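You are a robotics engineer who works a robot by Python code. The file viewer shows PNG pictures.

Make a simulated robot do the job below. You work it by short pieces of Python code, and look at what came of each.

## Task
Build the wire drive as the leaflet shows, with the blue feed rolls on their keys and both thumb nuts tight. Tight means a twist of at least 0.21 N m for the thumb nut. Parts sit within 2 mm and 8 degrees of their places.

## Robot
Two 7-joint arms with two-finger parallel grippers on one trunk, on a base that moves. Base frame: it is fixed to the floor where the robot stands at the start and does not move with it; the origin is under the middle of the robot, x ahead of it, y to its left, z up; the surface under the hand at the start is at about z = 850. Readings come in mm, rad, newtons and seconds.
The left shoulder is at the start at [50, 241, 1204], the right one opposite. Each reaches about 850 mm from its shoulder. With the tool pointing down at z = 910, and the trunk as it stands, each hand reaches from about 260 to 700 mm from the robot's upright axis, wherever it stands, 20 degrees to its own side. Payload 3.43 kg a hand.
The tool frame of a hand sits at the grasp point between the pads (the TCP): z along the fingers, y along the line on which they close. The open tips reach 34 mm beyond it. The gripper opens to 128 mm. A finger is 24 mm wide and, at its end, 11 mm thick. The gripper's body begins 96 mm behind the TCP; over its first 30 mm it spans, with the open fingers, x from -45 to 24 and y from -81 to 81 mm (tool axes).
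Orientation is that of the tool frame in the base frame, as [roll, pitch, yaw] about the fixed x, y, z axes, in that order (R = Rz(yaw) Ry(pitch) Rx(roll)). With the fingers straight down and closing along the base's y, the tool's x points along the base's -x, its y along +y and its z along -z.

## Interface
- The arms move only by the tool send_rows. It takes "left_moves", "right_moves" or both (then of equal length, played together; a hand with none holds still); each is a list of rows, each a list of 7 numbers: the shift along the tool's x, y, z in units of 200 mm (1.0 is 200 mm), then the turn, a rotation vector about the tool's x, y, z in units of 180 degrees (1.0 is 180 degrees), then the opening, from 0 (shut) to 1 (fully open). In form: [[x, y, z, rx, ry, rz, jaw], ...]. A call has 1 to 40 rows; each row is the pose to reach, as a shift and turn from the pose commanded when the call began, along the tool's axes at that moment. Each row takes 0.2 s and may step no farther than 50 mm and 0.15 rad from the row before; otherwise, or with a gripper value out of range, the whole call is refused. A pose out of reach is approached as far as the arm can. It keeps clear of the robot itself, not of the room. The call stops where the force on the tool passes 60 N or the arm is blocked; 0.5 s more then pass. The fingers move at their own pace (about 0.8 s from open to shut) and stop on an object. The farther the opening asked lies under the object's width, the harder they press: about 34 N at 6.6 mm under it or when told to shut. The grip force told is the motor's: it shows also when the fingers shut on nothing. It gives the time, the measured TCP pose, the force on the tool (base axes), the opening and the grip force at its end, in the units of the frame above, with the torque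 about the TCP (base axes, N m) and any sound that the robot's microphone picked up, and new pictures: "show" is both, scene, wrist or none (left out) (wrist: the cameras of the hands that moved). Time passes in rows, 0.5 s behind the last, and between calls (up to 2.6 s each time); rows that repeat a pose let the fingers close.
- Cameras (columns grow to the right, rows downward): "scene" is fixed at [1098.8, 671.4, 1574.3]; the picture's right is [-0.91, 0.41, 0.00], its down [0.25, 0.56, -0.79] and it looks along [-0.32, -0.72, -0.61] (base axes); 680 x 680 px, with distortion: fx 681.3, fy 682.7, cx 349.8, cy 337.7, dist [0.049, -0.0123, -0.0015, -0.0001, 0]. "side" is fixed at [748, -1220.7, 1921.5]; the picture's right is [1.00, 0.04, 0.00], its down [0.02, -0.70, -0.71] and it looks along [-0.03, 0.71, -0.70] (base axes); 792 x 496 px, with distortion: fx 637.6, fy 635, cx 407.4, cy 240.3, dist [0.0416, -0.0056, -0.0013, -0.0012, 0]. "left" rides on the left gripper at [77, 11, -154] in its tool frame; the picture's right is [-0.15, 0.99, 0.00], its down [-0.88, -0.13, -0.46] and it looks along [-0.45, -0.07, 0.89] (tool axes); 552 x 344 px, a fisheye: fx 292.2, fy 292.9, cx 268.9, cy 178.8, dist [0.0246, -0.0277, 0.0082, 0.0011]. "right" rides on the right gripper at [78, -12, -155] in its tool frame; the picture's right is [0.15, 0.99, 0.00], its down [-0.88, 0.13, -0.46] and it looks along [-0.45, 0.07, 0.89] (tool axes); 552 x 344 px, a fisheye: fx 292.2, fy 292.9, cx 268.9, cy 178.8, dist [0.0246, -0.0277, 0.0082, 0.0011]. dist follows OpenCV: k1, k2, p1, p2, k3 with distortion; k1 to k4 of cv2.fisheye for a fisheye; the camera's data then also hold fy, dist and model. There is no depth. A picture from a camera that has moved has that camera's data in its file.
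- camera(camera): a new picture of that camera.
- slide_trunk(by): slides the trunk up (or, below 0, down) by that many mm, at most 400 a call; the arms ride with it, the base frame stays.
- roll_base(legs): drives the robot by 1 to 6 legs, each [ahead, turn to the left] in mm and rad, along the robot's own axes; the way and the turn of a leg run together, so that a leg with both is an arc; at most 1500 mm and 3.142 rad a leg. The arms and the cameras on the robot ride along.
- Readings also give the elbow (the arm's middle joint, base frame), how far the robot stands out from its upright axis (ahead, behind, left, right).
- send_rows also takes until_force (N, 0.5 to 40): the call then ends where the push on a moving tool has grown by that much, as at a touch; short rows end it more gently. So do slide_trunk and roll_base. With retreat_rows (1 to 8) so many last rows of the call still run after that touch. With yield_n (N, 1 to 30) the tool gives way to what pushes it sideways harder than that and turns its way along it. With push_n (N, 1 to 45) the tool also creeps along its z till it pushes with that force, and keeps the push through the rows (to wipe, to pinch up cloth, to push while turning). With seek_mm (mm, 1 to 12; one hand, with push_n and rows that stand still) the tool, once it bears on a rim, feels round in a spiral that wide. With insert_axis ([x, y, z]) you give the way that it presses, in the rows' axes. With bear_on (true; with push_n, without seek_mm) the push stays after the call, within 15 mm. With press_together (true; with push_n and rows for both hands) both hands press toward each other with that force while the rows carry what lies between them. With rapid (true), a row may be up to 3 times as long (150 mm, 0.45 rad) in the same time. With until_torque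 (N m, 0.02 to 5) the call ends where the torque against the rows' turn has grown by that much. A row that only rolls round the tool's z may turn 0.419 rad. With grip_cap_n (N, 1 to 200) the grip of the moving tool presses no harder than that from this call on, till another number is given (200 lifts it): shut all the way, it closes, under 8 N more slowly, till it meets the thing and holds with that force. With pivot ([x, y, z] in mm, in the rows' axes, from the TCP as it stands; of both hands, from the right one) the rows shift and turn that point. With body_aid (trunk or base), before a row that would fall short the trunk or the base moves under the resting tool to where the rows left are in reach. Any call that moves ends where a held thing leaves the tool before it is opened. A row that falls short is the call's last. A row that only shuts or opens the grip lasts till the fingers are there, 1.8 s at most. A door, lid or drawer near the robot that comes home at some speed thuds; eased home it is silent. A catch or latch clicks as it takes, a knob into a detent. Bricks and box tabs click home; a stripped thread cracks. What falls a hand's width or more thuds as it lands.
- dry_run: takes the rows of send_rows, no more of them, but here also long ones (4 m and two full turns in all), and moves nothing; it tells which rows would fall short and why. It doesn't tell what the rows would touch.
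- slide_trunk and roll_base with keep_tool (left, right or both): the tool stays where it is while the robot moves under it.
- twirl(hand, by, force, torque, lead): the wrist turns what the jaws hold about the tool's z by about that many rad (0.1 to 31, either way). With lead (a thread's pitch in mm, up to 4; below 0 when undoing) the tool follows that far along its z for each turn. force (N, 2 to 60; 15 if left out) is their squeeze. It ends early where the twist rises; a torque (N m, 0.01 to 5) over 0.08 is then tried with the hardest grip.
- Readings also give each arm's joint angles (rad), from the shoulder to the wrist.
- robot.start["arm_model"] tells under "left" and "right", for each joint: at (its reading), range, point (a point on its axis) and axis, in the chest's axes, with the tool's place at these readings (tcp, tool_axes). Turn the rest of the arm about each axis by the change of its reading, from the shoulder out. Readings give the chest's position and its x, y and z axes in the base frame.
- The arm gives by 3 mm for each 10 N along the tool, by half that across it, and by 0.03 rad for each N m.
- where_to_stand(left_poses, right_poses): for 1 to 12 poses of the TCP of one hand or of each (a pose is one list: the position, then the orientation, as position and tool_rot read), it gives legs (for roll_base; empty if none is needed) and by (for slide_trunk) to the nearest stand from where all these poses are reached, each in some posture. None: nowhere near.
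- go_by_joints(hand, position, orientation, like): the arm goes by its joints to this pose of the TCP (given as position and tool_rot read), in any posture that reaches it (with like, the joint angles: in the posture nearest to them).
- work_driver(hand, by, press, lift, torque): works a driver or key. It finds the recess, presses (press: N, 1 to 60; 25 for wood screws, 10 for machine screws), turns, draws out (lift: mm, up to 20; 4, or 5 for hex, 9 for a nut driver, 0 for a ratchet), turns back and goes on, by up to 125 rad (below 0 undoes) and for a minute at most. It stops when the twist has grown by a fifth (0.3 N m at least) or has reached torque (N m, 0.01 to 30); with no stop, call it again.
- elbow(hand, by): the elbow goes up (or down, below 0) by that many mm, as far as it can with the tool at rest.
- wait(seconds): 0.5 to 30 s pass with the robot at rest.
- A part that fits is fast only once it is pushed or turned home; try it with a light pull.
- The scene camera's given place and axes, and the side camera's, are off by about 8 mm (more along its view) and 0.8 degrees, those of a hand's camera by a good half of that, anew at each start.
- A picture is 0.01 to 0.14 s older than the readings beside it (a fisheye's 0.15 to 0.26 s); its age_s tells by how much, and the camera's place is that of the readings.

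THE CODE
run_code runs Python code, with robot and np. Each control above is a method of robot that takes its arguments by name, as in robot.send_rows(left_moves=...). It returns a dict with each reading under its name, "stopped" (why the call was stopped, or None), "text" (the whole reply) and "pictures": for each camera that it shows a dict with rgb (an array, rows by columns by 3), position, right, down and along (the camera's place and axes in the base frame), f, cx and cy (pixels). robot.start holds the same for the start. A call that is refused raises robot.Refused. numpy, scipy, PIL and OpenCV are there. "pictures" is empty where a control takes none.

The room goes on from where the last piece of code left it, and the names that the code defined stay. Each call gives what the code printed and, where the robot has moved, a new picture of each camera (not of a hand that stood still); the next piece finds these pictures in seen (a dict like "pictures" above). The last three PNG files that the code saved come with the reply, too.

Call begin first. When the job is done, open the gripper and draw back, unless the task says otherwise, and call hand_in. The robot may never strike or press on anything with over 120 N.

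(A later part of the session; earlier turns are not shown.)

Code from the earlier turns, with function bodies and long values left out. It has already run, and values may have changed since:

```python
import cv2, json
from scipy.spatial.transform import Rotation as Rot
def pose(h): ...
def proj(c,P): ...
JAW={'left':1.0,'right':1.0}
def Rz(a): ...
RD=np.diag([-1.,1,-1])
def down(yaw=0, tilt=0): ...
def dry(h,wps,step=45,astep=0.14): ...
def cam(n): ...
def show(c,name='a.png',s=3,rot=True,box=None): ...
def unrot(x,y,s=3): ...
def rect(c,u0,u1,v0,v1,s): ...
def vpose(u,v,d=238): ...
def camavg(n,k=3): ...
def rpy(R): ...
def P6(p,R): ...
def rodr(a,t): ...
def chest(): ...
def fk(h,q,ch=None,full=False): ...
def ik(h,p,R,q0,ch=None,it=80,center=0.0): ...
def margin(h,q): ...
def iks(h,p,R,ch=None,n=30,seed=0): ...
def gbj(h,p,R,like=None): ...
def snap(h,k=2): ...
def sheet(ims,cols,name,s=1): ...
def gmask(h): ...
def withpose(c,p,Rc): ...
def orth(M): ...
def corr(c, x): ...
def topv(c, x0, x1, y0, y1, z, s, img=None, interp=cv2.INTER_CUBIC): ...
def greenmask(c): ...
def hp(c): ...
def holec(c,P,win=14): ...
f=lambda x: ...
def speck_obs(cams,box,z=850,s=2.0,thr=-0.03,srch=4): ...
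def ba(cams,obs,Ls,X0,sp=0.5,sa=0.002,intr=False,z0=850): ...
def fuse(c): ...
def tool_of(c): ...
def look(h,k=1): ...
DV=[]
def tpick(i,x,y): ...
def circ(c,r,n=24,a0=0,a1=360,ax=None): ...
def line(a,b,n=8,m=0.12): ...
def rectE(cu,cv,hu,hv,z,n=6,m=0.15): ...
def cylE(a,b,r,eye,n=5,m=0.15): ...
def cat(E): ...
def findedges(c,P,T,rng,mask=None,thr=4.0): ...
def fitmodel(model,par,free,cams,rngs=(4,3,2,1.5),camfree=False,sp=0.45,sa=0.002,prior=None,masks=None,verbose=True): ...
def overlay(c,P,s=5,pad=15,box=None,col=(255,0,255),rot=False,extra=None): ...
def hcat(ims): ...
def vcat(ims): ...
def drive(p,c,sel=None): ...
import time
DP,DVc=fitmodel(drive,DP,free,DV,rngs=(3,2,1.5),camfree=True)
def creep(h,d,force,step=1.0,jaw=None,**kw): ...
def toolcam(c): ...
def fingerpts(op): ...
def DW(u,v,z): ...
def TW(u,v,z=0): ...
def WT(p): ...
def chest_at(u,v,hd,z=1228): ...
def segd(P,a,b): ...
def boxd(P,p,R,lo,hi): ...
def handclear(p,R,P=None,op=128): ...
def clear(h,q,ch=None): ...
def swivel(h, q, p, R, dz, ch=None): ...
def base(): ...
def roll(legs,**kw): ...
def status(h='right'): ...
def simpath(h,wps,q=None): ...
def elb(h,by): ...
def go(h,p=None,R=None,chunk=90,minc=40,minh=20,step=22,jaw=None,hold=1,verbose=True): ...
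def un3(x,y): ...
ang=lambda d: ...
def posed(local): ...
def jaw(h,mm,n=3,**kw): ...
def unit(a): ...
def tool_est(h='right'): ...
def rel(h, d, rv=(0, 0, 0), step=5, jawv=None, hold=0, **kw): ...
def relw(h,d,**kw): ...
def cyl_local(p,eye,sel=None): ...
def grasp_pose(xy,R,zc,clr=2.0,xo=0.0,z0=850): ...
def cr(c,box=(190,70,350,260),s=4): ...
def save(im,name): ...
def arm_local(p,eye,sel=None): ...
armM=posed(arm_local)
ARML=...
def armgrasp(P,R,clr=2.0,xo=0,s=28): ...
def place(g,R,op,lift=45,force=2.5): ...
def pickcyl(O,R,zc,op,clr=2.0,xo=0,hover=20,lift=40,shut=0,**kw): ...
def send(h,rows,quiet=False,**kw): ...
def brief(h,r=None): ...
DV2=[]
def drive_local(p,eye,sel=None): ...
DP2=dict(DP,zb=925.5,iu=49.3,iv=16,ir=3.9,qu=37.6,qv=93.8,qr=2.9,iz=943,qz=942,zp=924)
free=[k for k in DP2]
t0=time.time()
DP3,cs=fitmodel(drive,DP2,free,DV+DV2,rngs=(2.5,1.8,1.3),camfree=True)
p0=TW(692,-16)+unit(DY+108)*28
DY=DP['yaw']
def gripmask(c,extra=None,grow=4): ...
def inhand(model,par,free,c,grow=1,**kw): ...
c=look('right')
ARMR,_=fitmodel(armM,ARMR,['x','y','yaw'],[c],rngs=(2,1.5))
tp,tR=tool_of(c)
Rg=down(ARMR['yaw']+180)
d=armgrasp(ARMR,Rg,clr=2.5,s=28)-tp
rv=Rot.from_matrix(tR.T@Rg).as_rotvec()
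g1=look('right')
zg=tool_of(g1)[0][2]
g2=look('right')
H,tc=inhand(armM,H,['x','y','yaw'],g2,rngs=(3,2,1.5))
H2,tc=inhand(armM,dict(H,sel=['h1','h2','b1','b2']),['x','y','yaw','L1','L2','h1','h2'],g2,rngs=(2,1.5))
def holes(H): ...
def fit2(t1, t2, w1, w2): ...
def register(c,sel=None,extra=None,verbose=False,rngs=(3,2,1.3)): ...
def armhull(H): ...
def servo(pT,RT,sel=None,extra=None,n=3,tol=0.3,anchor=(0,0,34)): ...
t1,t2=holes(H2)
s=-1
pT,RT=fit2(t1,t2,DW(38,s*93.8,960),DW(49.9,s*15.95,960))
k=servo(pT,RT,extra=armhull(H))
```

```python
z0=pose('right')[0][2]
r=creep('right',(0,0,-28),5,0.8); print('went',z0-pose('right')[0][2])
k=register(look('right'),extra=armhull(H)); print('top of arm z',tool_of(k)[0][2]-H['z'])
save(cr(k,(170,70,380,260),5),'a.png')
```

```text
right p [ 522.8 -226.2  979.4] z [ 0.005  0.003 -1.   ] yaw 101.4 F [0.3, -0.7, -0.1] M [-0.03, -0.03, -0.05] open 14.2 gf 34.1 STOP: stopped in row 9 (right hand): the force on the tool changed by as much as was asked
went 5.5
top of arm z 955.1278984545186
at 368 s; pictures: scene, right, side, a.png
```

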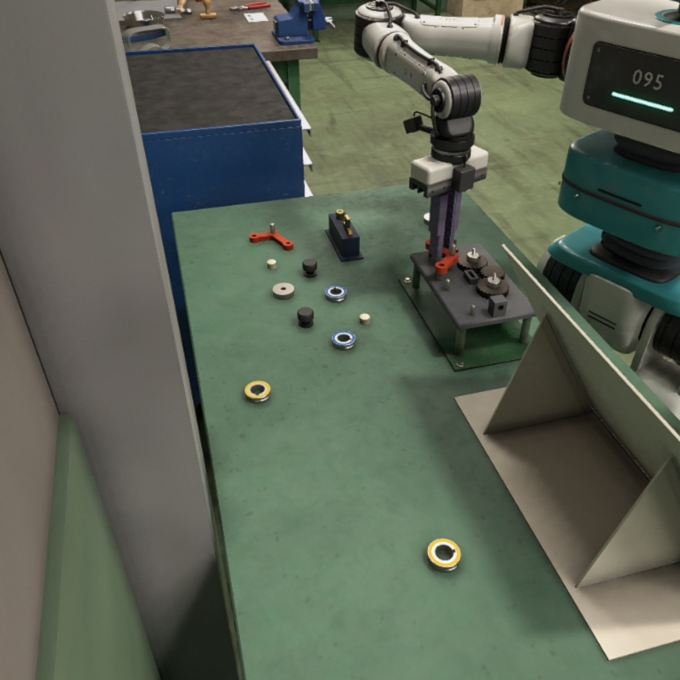

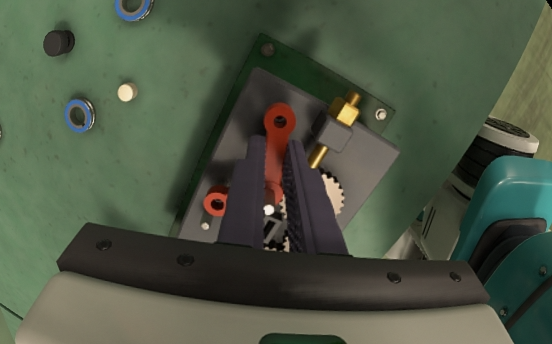

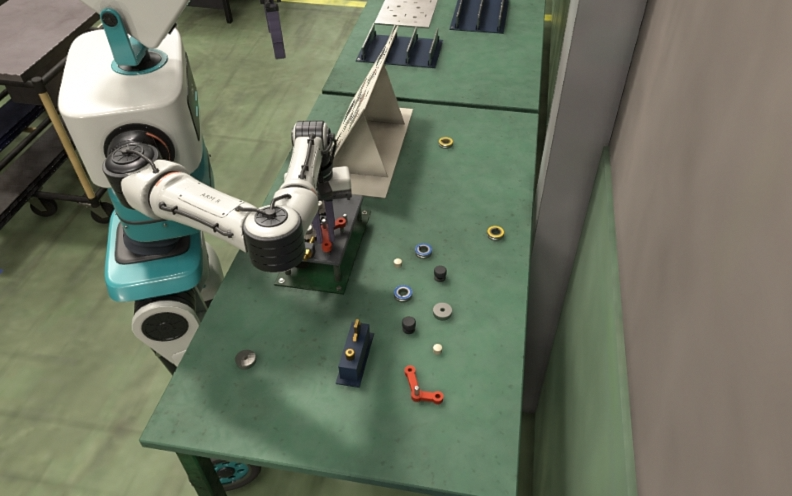

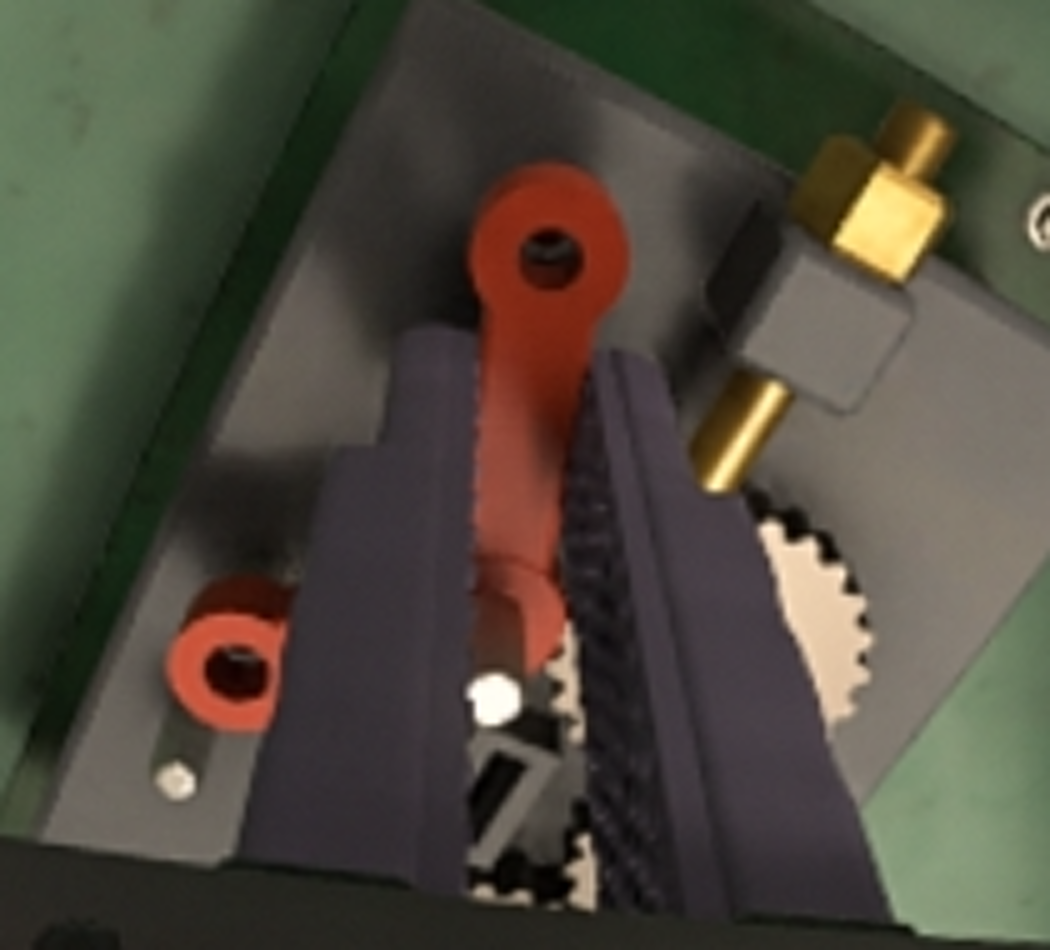

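```python
Hn,tc=inhand(armM,dict(H2,sel=['h1','h2','b1','b2']),['x','y','yaw','L1','L2'],k,rngs=(2,1.5),verbose=False)
a,b=holes(Hn); print('in hand now',a,b,'before',t1,t2)
tp,tR=tool_of(k)
def WD(p): return Rz(-DP['yaw'])@(np.array(p)-[DP['x'],DP['y'],0])
print('holes in drive',WD(tp+tR@a),WD(tp+tR@b),k['dreg'])
def gam(c,g=0.5): return dict(c,rgb=(255*(c['rgb']/255.)**g).astype(np.uint8))
kk=gam(k,0.6)
save(hcat([overlay(kk,circ(DW(49.9,-15.95,944),3.2,16)[0],20,pad=16,extra=circ(tp+tR@(b+[0,0,12]),5,24)[0]),overlay(kk,circ(DW(38,-93.8,942),2.1,16)[0],20,pad=16,extra=circ(tp+tR@(a+[0,0,12]),4.2,24)[0])]),'a.png')
```

```text
in hand now [26.293  0.205 24.649] [-42.519 -36.795  24.649] before [26.314  0.341 24.649] [-42.51  -36.896  24.649]
holes in drive [ 38.249 -94.343 955.032] [ 50.084 -17.116 955.47 ] [-0.2    0.505  0.441]
at 368 s; pictures: a.png
```

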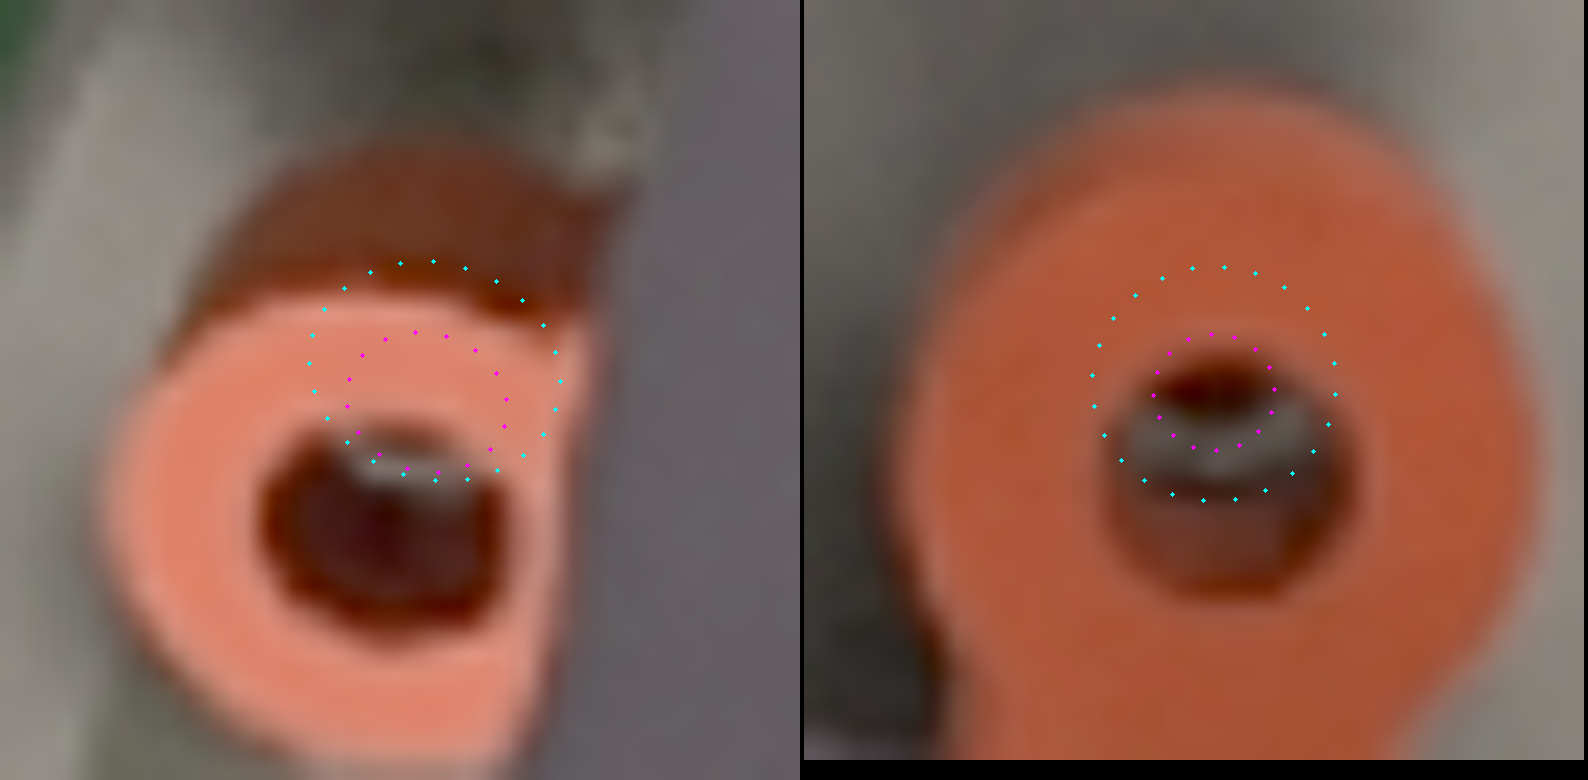

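```python
def DVec(u,v,z=0): return Rz(DP['yaw'])@np.array([u,v,z],float)
relw('right',DVec(-0.15,1.0,0.5),step=1,hold=3,quiet=True)
k=register(look('right'),extra=armhull(H)); tp,tR=tool_of(k); print('holes in drive',WD(tp+tR@a),WD(tp+tR@b))
z0=pose('right')[0][2]
r=creep('right',(0,0,-24),5,0.8); print('went',z0-pose('right')[0][2])
k=register(look('right'),extra=armhull(H)); tp,tR=tool_of(k); print('holes in drive',WD(tp+tR@a),WD(tp+tR@b))
save(cr(k,(170,70,380,260),5),'a.png')
```

```text
holes in drive [ 38.354 -93.322 955.658] [ 49.938 -16.057 956.   ]
right p [ 523.3 -225.6  980.1] z [ 0.008  0.005 -1.   ] yaw 101.3 F [0.6, -3.4, 0.7] M [-0.1, -0.08, -0.13] open 14.2 gf 33.4 STOP: stopped in row 5 (right hand): the force on the tool changed by as much as was asked
went 0.5
holes in drive [ 37.881 -93.113 954.99 ] [ 49.901 -15.916 955.612]
at 371 s; pictures: scene, side, a.png
```

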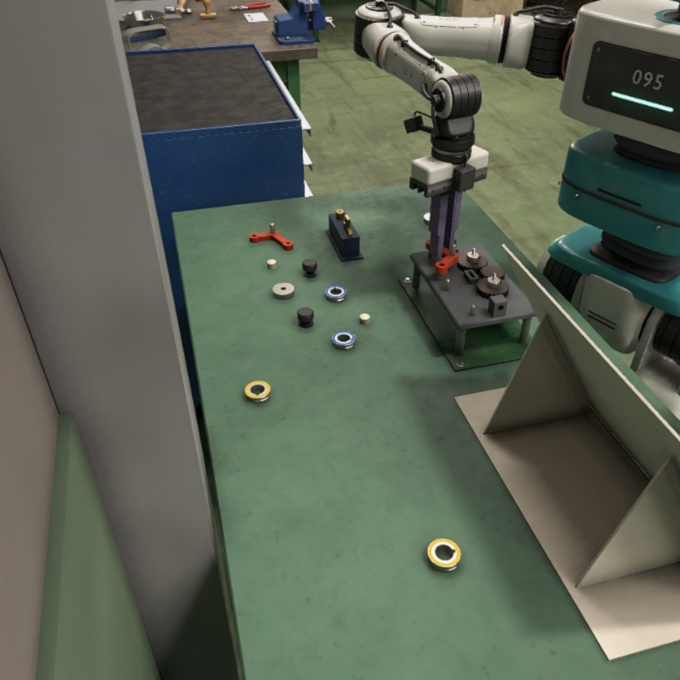

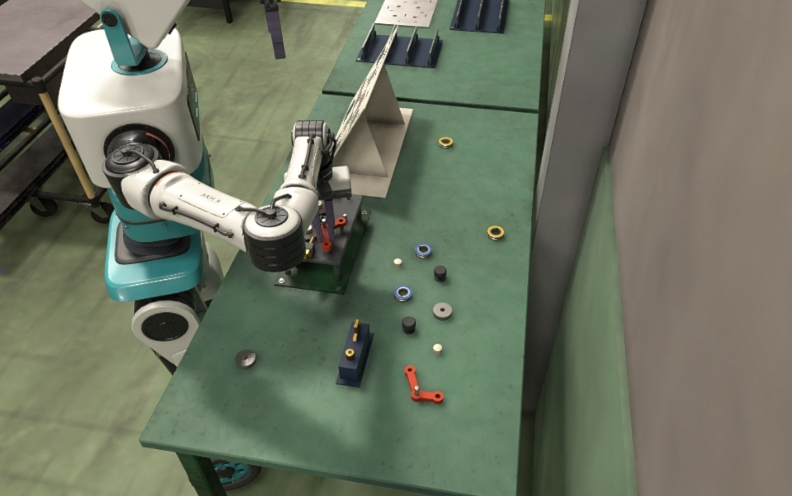

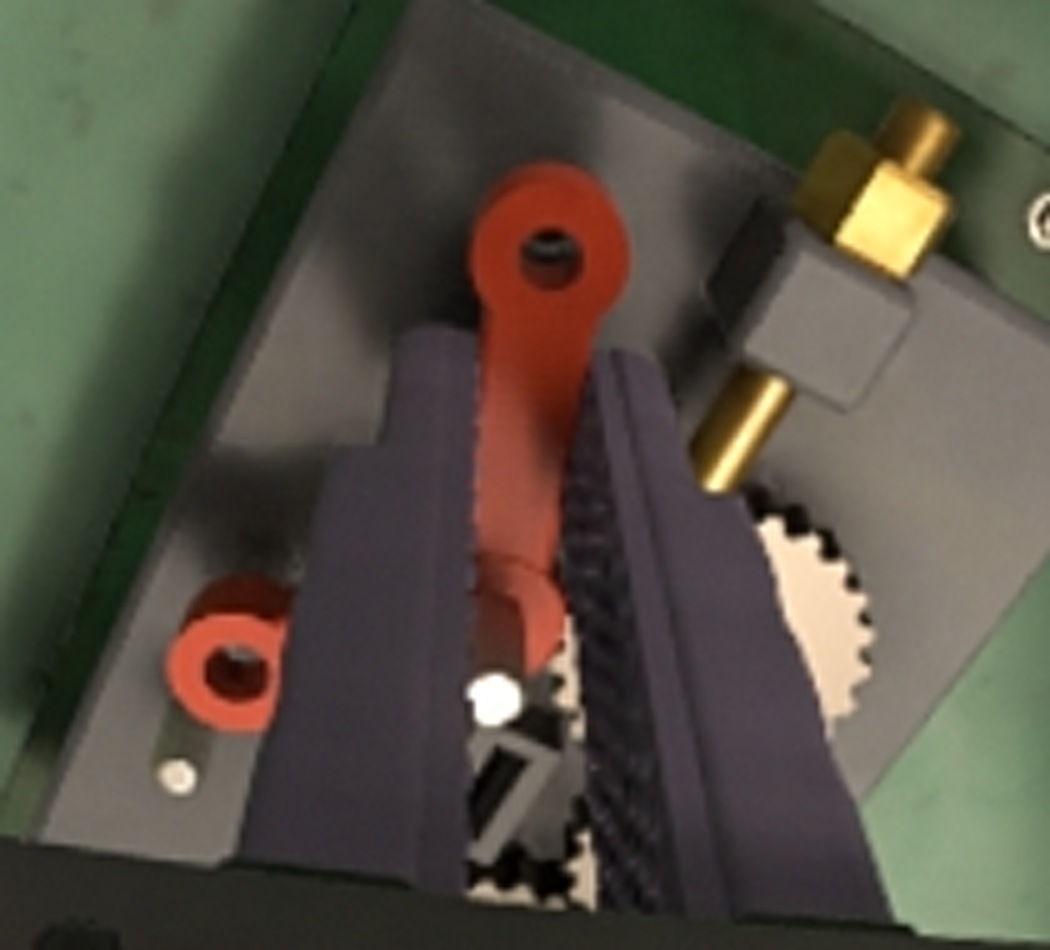

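```python
def wrench(h='right',n=3):
    r=send(h,[[0,0,0,0,0,0,JAW[h]]]*n,quiet=True); return np.array(r.get(h+'_mean force',r[h+'_ft_force'])),np.array(r[h+'_moment'])
def comply(depth,fmax=5,dz=0.7,axis=(0,0,-1),nmax=45,dead=0.7,gain=0.17,h='right',fast=1.5,stall=4):
    ax=np.array(axis,float); p0=pose(h)[0]; F,M=wrench(h); hi=0; tot=np.zeros(3)
    for i in range(nmax):
        fa=-F@ax; fl=F+fa*ax; went=(pose(h)[0]-p0)@ax
        print('  %2d went %.1f push %.1f side'%(i,went,fa),fl.round(1),'M',M,'sum',tot.round(2))
        if went>=depth: return 'depth'
        d=np.zeros(3)
        if np.linalg.norm(fl)>dead: d=fl*gain; d*=min(1,0.5/np.linalg.norm(d)); tot+=d
        if fa<fmax: d=d+ax*(fast if (fa<1 and np.linalg.norm(fl)<1.2) else min(dz,(fmax+1-fa)*0.3)); hi=0
        else:
            hi+=1
            if hi>=stall or (hi>=2 and np.linalg.norm(fl)<=dead): return 'force'
        r=relw(h,d,step=2,hold=4,quiet=True); F=np.array(r[h+'_mean force']); M=np.array(r[h+'_moment'])
    return 'n'
relw('right',DVec(0,-0.7,0),step=1,hold=2,quiet=True)
print(comply(21,fmax=4.5))
k=register(look('right'),extra=armhull(H)); tp,tR=tool_of(k); print('holes in drive',WD(tp+tR@a),WD(tp+tR@b))
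save(cr(k,(170,70,380,260),5),'a.png')
```

```text
0 went 0.0 push 1.4 side [ 1.1 -2.4  0. ] M [-0.02 -0.11 -0.11] sum [0. 0. 0.]
   1 went 0.0 push 1.1 side [ 1.4 -2.4  0. ] M [ 0.01 -0.09 -0.12] sum [ 0.19 -0.41  0.  ]
   2 went 1.4 push 1.3 side [-0.1 -1.4  0. ] M [ 0.01 -0.07 -0.06] sum [ 0.43 -0.83  0.  ]
   3 went 1.2 push 0.2 side [ 0.2 -1.2  0. ] M [-0.05  0.01 -0.06] sum [ 0.41 -1.07  0.  ]
   4 went 2.4 push -0.7 side [ 0.  -0.5  0. ] M [-0.02 -0.01 -0.04] sum [ 0.45 -1.28  0.  ]
   5 went 4.4 push -0.7 side [ 0.4 -0.2  0. ] M [-0.03 -0.03 -0.05] sum [ 0.45 -1.28  0.  ]
   6 went 5.9 push -0.3 side [ 1.2 -0.6  0. ] M [-0.03 -0.06 -0.12] sum [ 0.45 -1.28  0.  ]
   7 went 6.1 push -0.5 side [ 0.6 -0.6  0. ] M [ 0.01  0.01 -0.05] sum [ 0.66 -1.39  0.  ]
   8 went 9.1 push -0.8 side [0.2 0.2 0. ] M [-0.04 -0.02 -0.01] sum [ 0.76 -1.49  0.  ]
   9 went 9.1 push -0.8 side [0.3 0.  0. ] M [-0.03  0.01 -0.01] sum [ 0.76 -1.49  0.  ]
  10 went 11.1 push -1.0 side [-0. -0.  0.] M [-0.03 -0.03  0.02] sum [ 0.76 -1.49  0.  ]
  11 went 13.1 push -0.7 side [-0.1  0.1  0. ] M [-0.01 -0.02 -0.01] sum [ 0.76 -1.49  0.  ]
  12 went 13.3 push -0.9 side [-0.   0.1  0. ] M [-0.04  0.02  0.02] sum [ 0.76 -1.49  0.  ]
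  13 went 16.0 push -0.8 side [-0.1  0.2  0. ] M [ 0.01 -0.01 -0.01] sum [ 0.76 -1.49  0.  ]
  14 went 17.0 push -0.7 side [0.2 0.1 0. ] M [ 0.    0.   -0.01] sum [ 0.76 -1.49  0.  ]
  15 went 18.3 push -0.6 side [0.2 0.  0. ] M [ 0.01  0.01 -0.01] sum [ 0.76 -1.49  0.  ]
  16 went 18.6 push 4.3 side [-0.4 -2.7  0. ] M [ 0.06  0.06 -0.03] sum [ 0.76 -1.49  0.  ]
  17 went 18.6 push 4.9 side [-0.1 -1.   0. ] M [ 0.02  0.06 -0.06] sum [ 0.7  -1.95  0.  ]
  18 went 18.6 push 4.7 side [ 1.2 -0.2  0. ] M [ 0.03 -0.03 -0.02] sum [ 0.68 -2.12  0.  ]
  19 went 18.6 push 3.8 side [0.6 0.7 0. ] M [-0.01  0.02 -0.04] sum [ 0.88 -2.15  0.  ]
  20 went 18.6 push 4.6 side [-0.3 -1.   0. ] M [-0.01  0.09 -0.03] sum [ 0.98 -2.02  0.  ]
  21 went 18.6 push 4.7 side [-0.2 -1.3  0. ] M [0.04 0.08 0.  ] sum [ 0.93 -2.19  0.  ]
  22 went 18.6 push 4.0 side [0.4 1.  0. ] M [-0.01  0.04 -0.03] sum [ 0.88 -2.41  0.  ]
  23 went 18.6 push 6.6 side [0.6 0.3 0. ] M [-0.02  0.06 -0.01] sum [ 0.94 -2.25  0.  ]
  24 went 18.6 push 6.4 side [0.1 0.2 0. ] M [-0.03  0.04 -0.02] sum [ 0.94 -2.25  0.  ]
force
holes in drive [ 38.842 -94.037 937.327] [ 50.409 -16.769 937.378]
at 398 s; pictures: scene, right, side, a.png
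```

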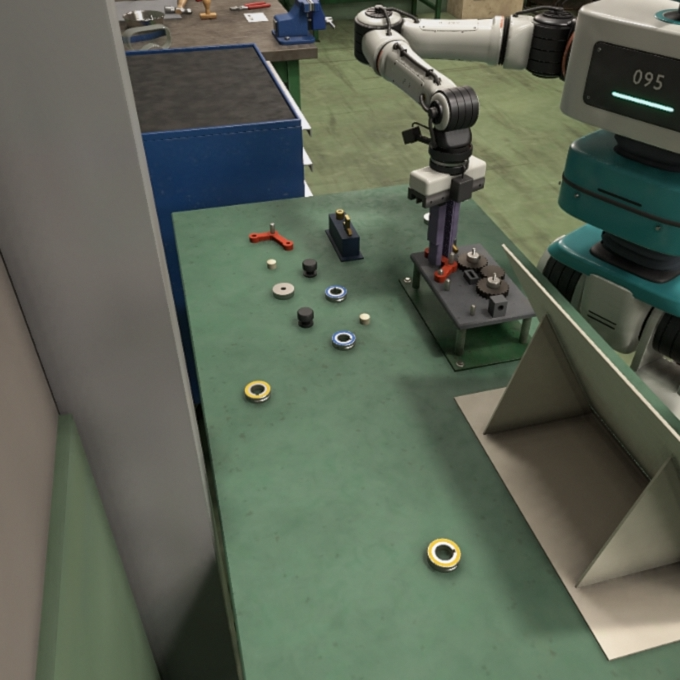

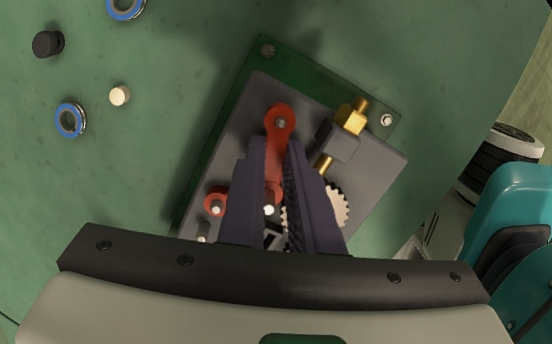

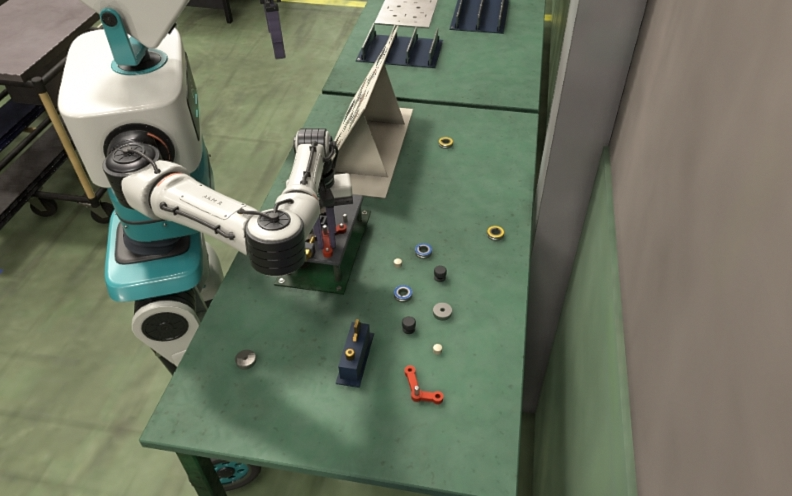

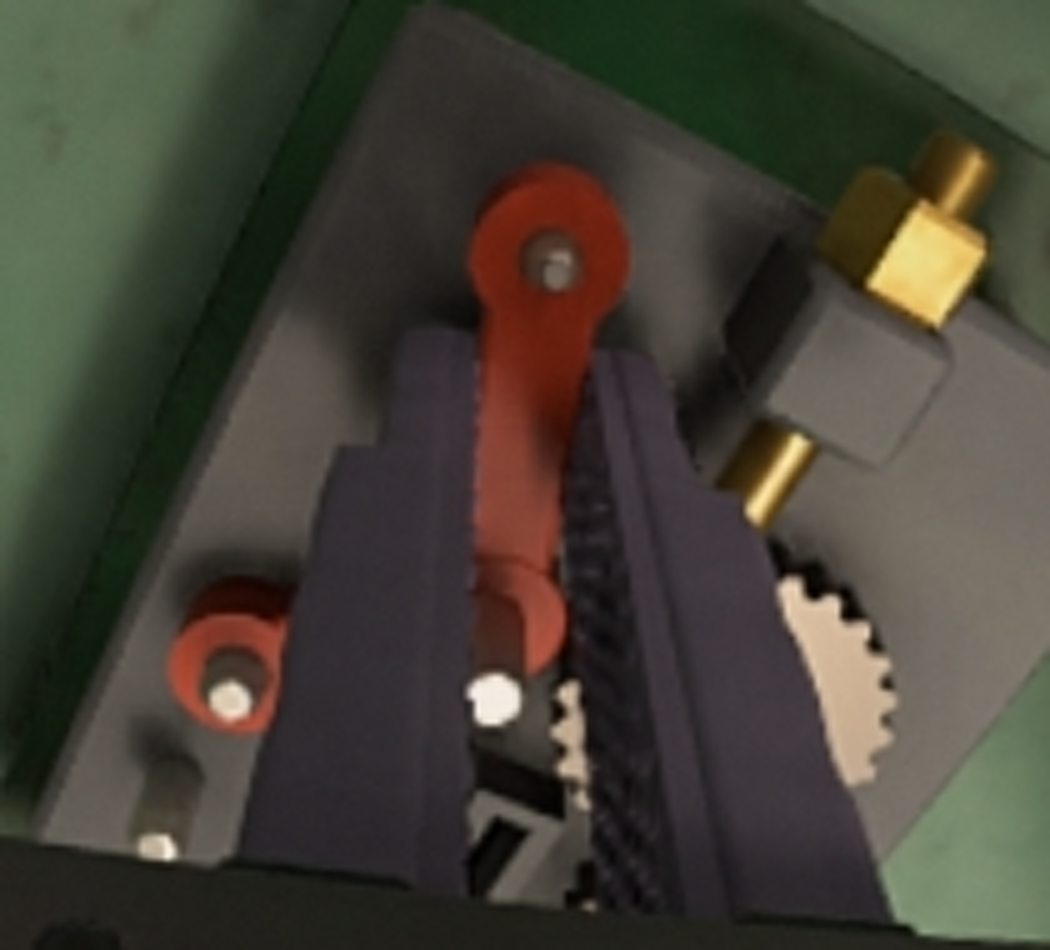

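```python
relw('right',(0,0,1.3),step=1,hold=2)
jaw('right',20,4)
r=relw('right',(0,0,45),step=4,until_force=5)
jaw('right',70,3,quiet=True)
cR=look('right')
p0=TW(790,-420)+unit(DY-66)*28
ARML.update(x=p0[0],y=p0[1],yaw=DY+114,L1=54.8,L2=39.3,a2=-112.8,r0=10.6)
go('right',TW(700,-300,1010),down(DY+110),verbose=False)
go('right',TW(790,-420,960),down(DY+114),jaw=36/128,verbose=False)
go('right',TW(790,-420,912),down(DY+114),hold=3)
c=look('right'); c['mask']=gripmask(c,grow=2); ARML,_=fitmodel(armM,ARML,['x','y','yaw'],[c],rngs=(5,3,2,1.5))
save(hcat([cr(cR,(170,40,380,260),4),overlay(c,armM(ARML,c)[0],6)]),'a.png')
```

```text
right p [ 524.4 -225.9  961.9] z [-0.002  0.002 -1.   ] yaw 101.7 F [0.06, 1.13, 4.06] M [0.01, 0.04, 0.01] open 14.2 gf 34.0 
right p [ 524.3 -225.8  962. ] z [-0.003 -0.001 -1.   ] yaw 101.7 F [0.25, -0.03, -0.01] M [0.0, 0.0, 0.0] open 19.7 gf 0.0 
right p [ 522.3 -227.7 1005.4] z [-0.002 -0.    -1.   ] yaw 101.7 F [0.2, -0.9, -0.5] M [0.01, 0.05, 0.01] open 19.7 gf 0.1 
right p [ 722.5 -526.9  912.3] z [-0.002 -0.004 -1.   ] yaw 105.8 F [0.02, 0.02, 0.0] M [-0.01, -0.01, 0.0] open 36.1 gf 0.0 
  q [ 1.4    1.251 -1.593  1.309  1.562 -1.379 -1.489] m 0.63 elbow [ 519. -541. 1206.] clear [491. 524. 525.] tcp(T) [ 789.6 -419.8  912.3] chest z 1224.5
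x=731.42(0.08) y=-555.28(0.08) yaw=106.33(0.12) | n 98 med|r| 0.25
at 411 s; pictures: scene, right, side, a.png
```

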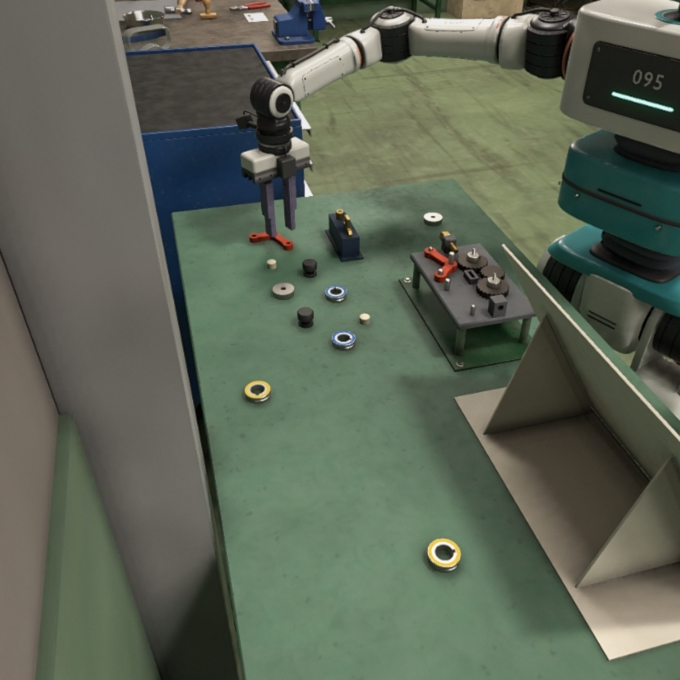

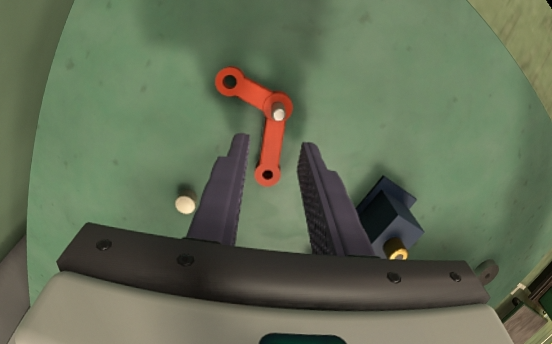

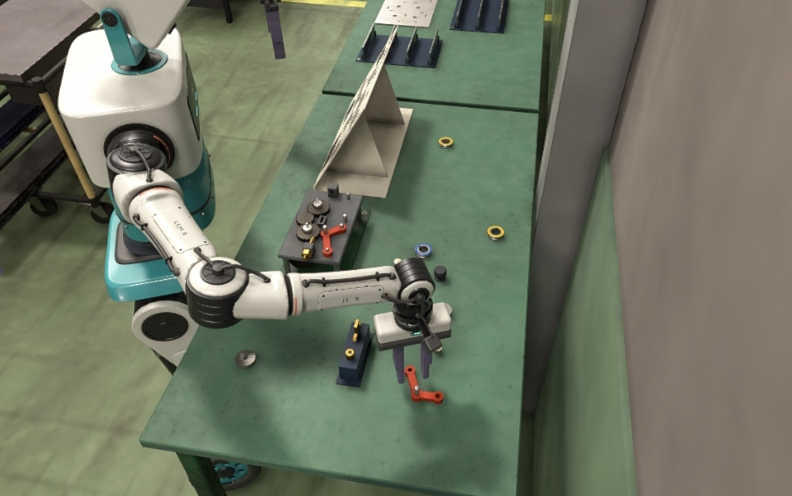

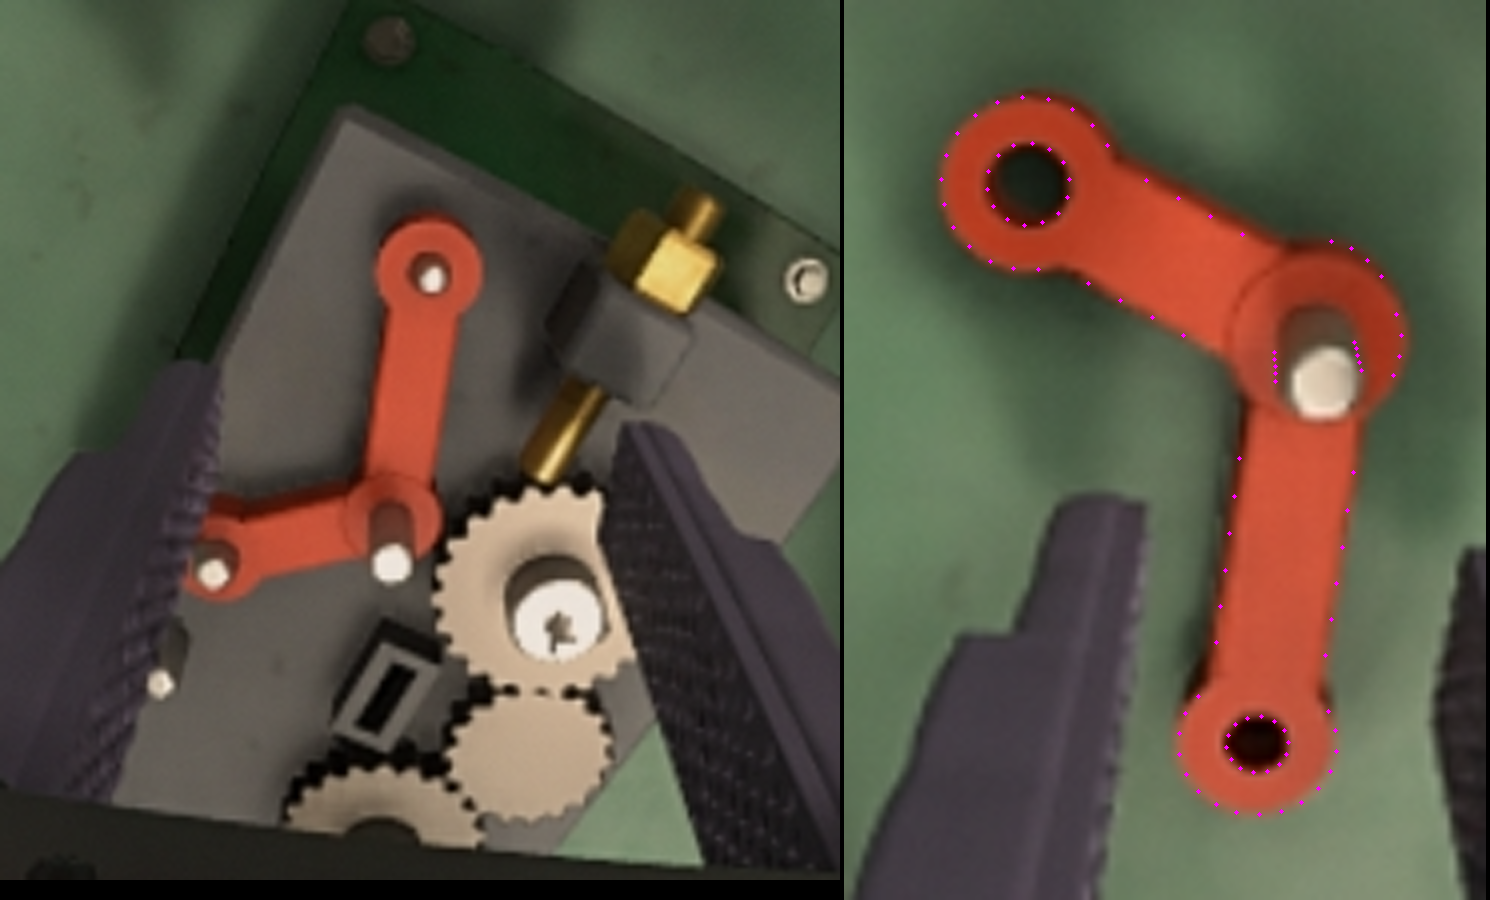

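```python
tp,tR=tool_of(c); Rg=down(ARML['yaw']); d=armgrasp(ARML,Rg,clr=2.5,s=28)-tp
rv=Rot.from_matrix(tR.T@Rg).as_rotvec(); print(d,rv)
rel('right',tR.T@d,rv,step=3,until_force=4)
jaw('right',0,6); g1=look('right'); zg=tool_of(g1)[0][2]; print('grip z',zg)
relw('right',(0,0,40),step=8,hold=2); g2=look('right')
H=dict(ARML,R0=RD,x=28,y=0,z=zg-862,yaw=0)
H,tc=inhand(armM,H,['x','y','yaw'],g2,rngs=(3,2,1.5))
H2,tc=inhand(armM,dict(H,sel=['h1','h2','b1','b2']),['x','y','yaw','z'],g2,rngs=(2,1.5))
t1,t2=holes(H2); print(t1,t2,holes(H))
s=1
pT,RT=fit2(t1,t2,DW(38,s*93.8,960),DW(49.9,s*15.95,960)); print(WT(pT),handclear(pT,RT,None,14))
go('right',pose('right')[0]*[1,1,0]+[0,0,1010],None,verbose=False)
go('right',pT+[0,0,25],RT,verbose=False)
go('right',pT,RT,hold=3,step=8)
k=servo(pT,RT,extra=armhull(H))
save(hcat([overlay(tc,armM(H2,tc)[0],6),overlay(k,drive(DP,k,['pinR','pinL','slot','hubL','hubR'])[0],5,extra=np.vstack([circ(DW(38,s*93.8,960),4,16)[0],circ(DW(49.9,s*15.95,960),5,16)[0]]))]),'a.png')
```

```text
[  1.52   -1.413 -25.288] [ 0.002 -0.004 -0.009]
right p [ 725.1 -529.3  886.8] z [-0.    -0.004 -1.   ] yaw 106.3 F [0.5, -0.1, 0.2] M [0.01, 0.01, -0.02] open 36.1 gf 0.0 
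right p [ 725.  -529.3  886.7] z [-0.    -0.004 -1.   ] yaw 106.3 F [-0.07, -0.27, -0.21] M [0.01, 0.03, -0.02] open 14.0 gf 34.2 
grip z 886.5071962733539
right p [ 723.6 -529.2  927.4] z [-0.    -0.004 -1.   ] yaw 106.3 F [-0.23, -0.17, -0.47] M [0.02, 0.02, 0.0] open 14.0 gf 33.5 
x=27.59(0.14) y=0.31(0.08) yaw=0.24(0.24) | n 63 med|r| 0.27
x=27.00(0.17) y=-0.03(0.10) yaw=-0.08(0.18) z=26.20(0.40) | n 40 med|r| 0.14
[-27.8    -0.108  26.202] [ 42.28  -36.239  26.202] (array([-27.207,   0.54 ,  24.507]), array([ 42.671, -35.98 ,  24.507]))
[548.773 -13.392 986.202] 86.29154545826196
right p [542.  -89.9 986.4] z [ 0.006 -0.001 -1.   ] yaw 63.0 F [-0.07, 0.17, -0.56] M [-0.02, 0.01, 0.02] open 14.0 gf 34.4 
  q [ 1.438  0.424 -1.426  1.824  1.471 -1.688  0.581] m 0.32 elbow [ 604. -308. 1191.] clear [378. 128.  86.] tcp(T) [549.3 -12.6 986.4] chest z 1224.5
  servo err [ 0.009 -0.382 -0.278] rot(mrad) [-2.726  1.636 -4.702] reg [-0.228  0.262  0.17 ]
  servo err [-0.84   1.102 -0.182] rot(mrad) [6.154 0.877 3.889] reg [-0.268 -0.061  0.206]
  servo err [ 0.774 -0.649 -0.185] rot(mrad) [-4.455 -6.795 -4.578] reg [ 0.223 -0.359 -0.006]
  servo err [0.105 0.386 0.363] rot(mrad) [-2.972  1.141  3.552] reg [ 0.227 -1.293 -0.15 ]
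at 427 s; pictures: scene, right, side, a.png
```

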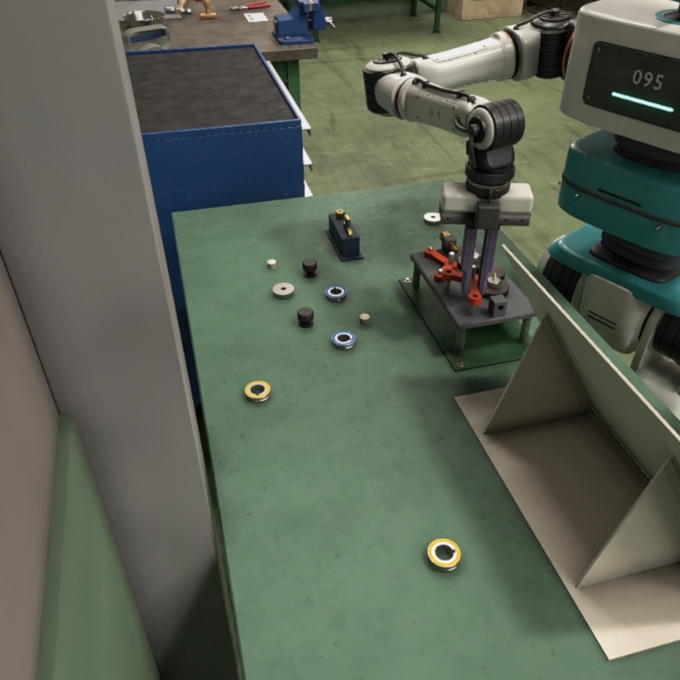

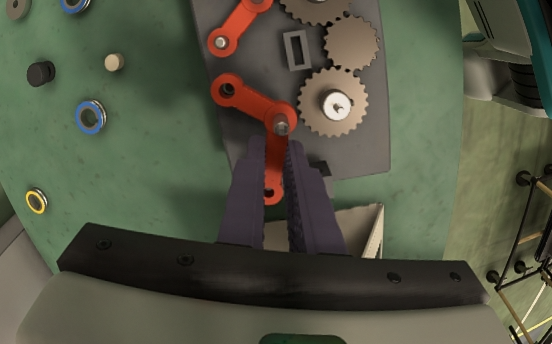

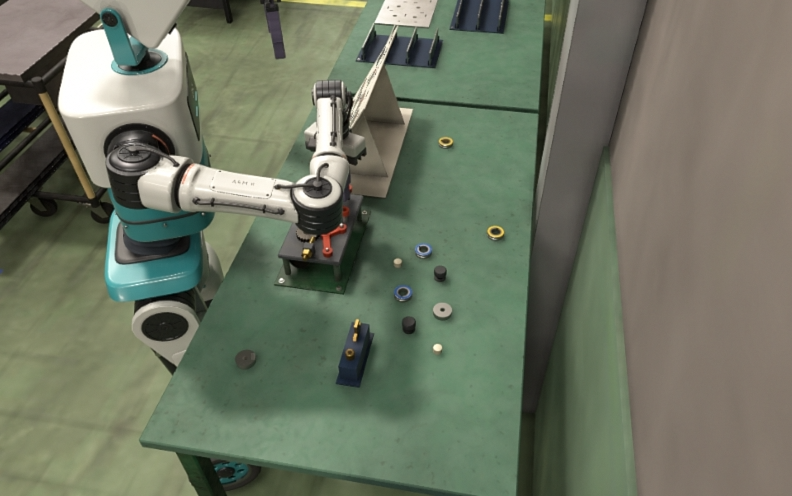

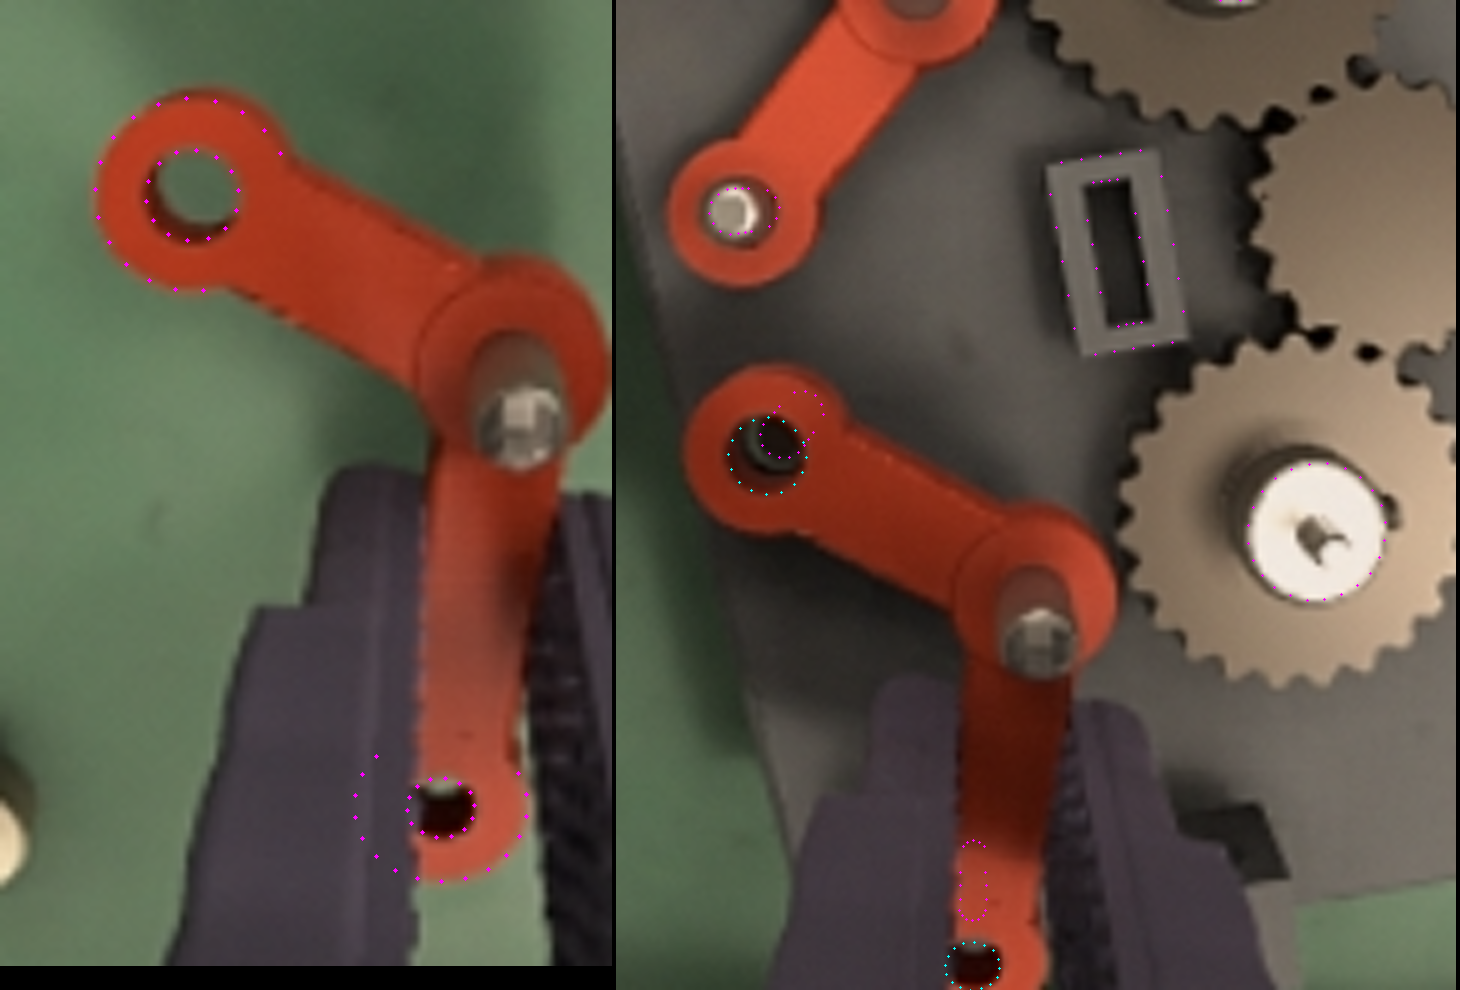

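```python
def servo(pT,RT,sel=None,extra=None,n=4,tol=0.25,anchor=(0,0,34),rtol=0.009):
    for i in range(n+1):
        k=register(look('right'),sel,extra); tp,tR=tool_of(k); a=np.array(anchor,float)
        err=(pT+RT@a)-(tp+tR@a); rv=Rot.from_matrix(tR.T@RT).as_rotvec()
        print('  servo err',err,'rot(mrad)',rv*1000,'reg',k['dreg'])
        rv=np.where(np.abs(rv)>rtol,rv*0.8,0)
        if (np.linalg.norm(err[:2])<tol and abs(err[2])<1 and not rv.any()) or i==n: break
        rel('right',tR.T@err*0.85-np.cross(rv,a),rv,step=3,hold=3,quiet=True)
    return k
def comply(depth,fmax=5,dz=0.7,axis=(0,0,-1),nmax=45,dead=0.7,gain=0.17,h='right',fast=1.5,stall=3,bias=0.0):
    ax=np.array(axis,float); p0=pose(h)[0]; F,M=wrench(h); hi=0; tot=np.zeros(3); out=[]; res='n'
    for i in range(nmax):
        fa=-F@ax+bias; fl=F-(F@ax)*ax; went=(pose(h)[0]-p0)@ax
        out.append('%.1f:%.1f(%s)'%(went,fa,','.join('%.1f'%x for x in fl[np.abs(ax)<0.9])))
        if went>=depth: res='depth'; break
        d=np.zeros(3)
        if np.linalg.norm(fl)>dead: d=fl*gain; d*=min(1,0.5/np.linalg.norm(d)); tot+=d
        if fa<fmax*0.8: hi=0
        else:
            hi+=1
            if hi>=stall+1 or (hi>=2 and np.linalg.norm(fl)<=dead): res='force'; break
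        if fa<fmax: d=d+ax*(fast if (fa<1 and np.linalg.norm(fl)<1.2) else min(dz,(fmax+1-fa)*0.3))
        r=relw(h,d,step=2,hold=4,quiet=True); F=np.array(r[h+'_mean force']); M=np.array(r[h+'_moment'])
    print('went:push(side)',' '.join(out)); print('result',res,'lateral sum',tot.round(2),'M',M,'tcp',pose(h)[0]); return res
relw('right',(0.1,0.3,-2),step=1,hold=2,quiet=True)
comply(27,fmax=4.5,bias=0.7)
k=register(look('right'),extra=armhull(H)); tp,tR=tool_of(k); print('holes in drive',WD(tp+tR@t1),WD(tp+tR@t2))
save(cr(k,(170,20,380,240),4.5),'a.png')
```

```text
went:push(side) 0.1:-0.0(0.0,0.1) 2.2:0.2(0.1,0.1) 3.5:-0.0(-0.3,0.0) 6.1:0.3(0.3,0.4) 5.9:-0.1(0.1,-0.3) 8.4:0.0(0.1,0.0) 10.1:-0.3(-0.0,0.1) 11.0:0.1(-0.5,0.1) 11.9:0.0(0.0,0.3) 14.2:0.1(0.1,0.1) 15.8:0.1(0.1,-0.1) 17.4:0.1(-0.2,-0.4) 17.8:-0.1(0.0,-0.1) 20.4:-0.2(-0.1,-0.1) 22.3:0.4(0.1,-0.4) 21.9:1.8(-0.3,-0.2) 22.0:3.1(0.3,-0.2) 22.1:5.3(0.5,0.0) 22.1:4.9(0.7,-0.2) 22.1:4.9(0.5,-0.2)
result force lateral sum [ 0.12 -0.03  0.  ] M [-0.11  0.07 -0.02] tcp [540.5 -89.8 962.6]
holes in drive [ 38.216  93.965 935.767] [ 50.409  16.067 935.902]
at 449 s; pictures: scene, right, side, a.png
```

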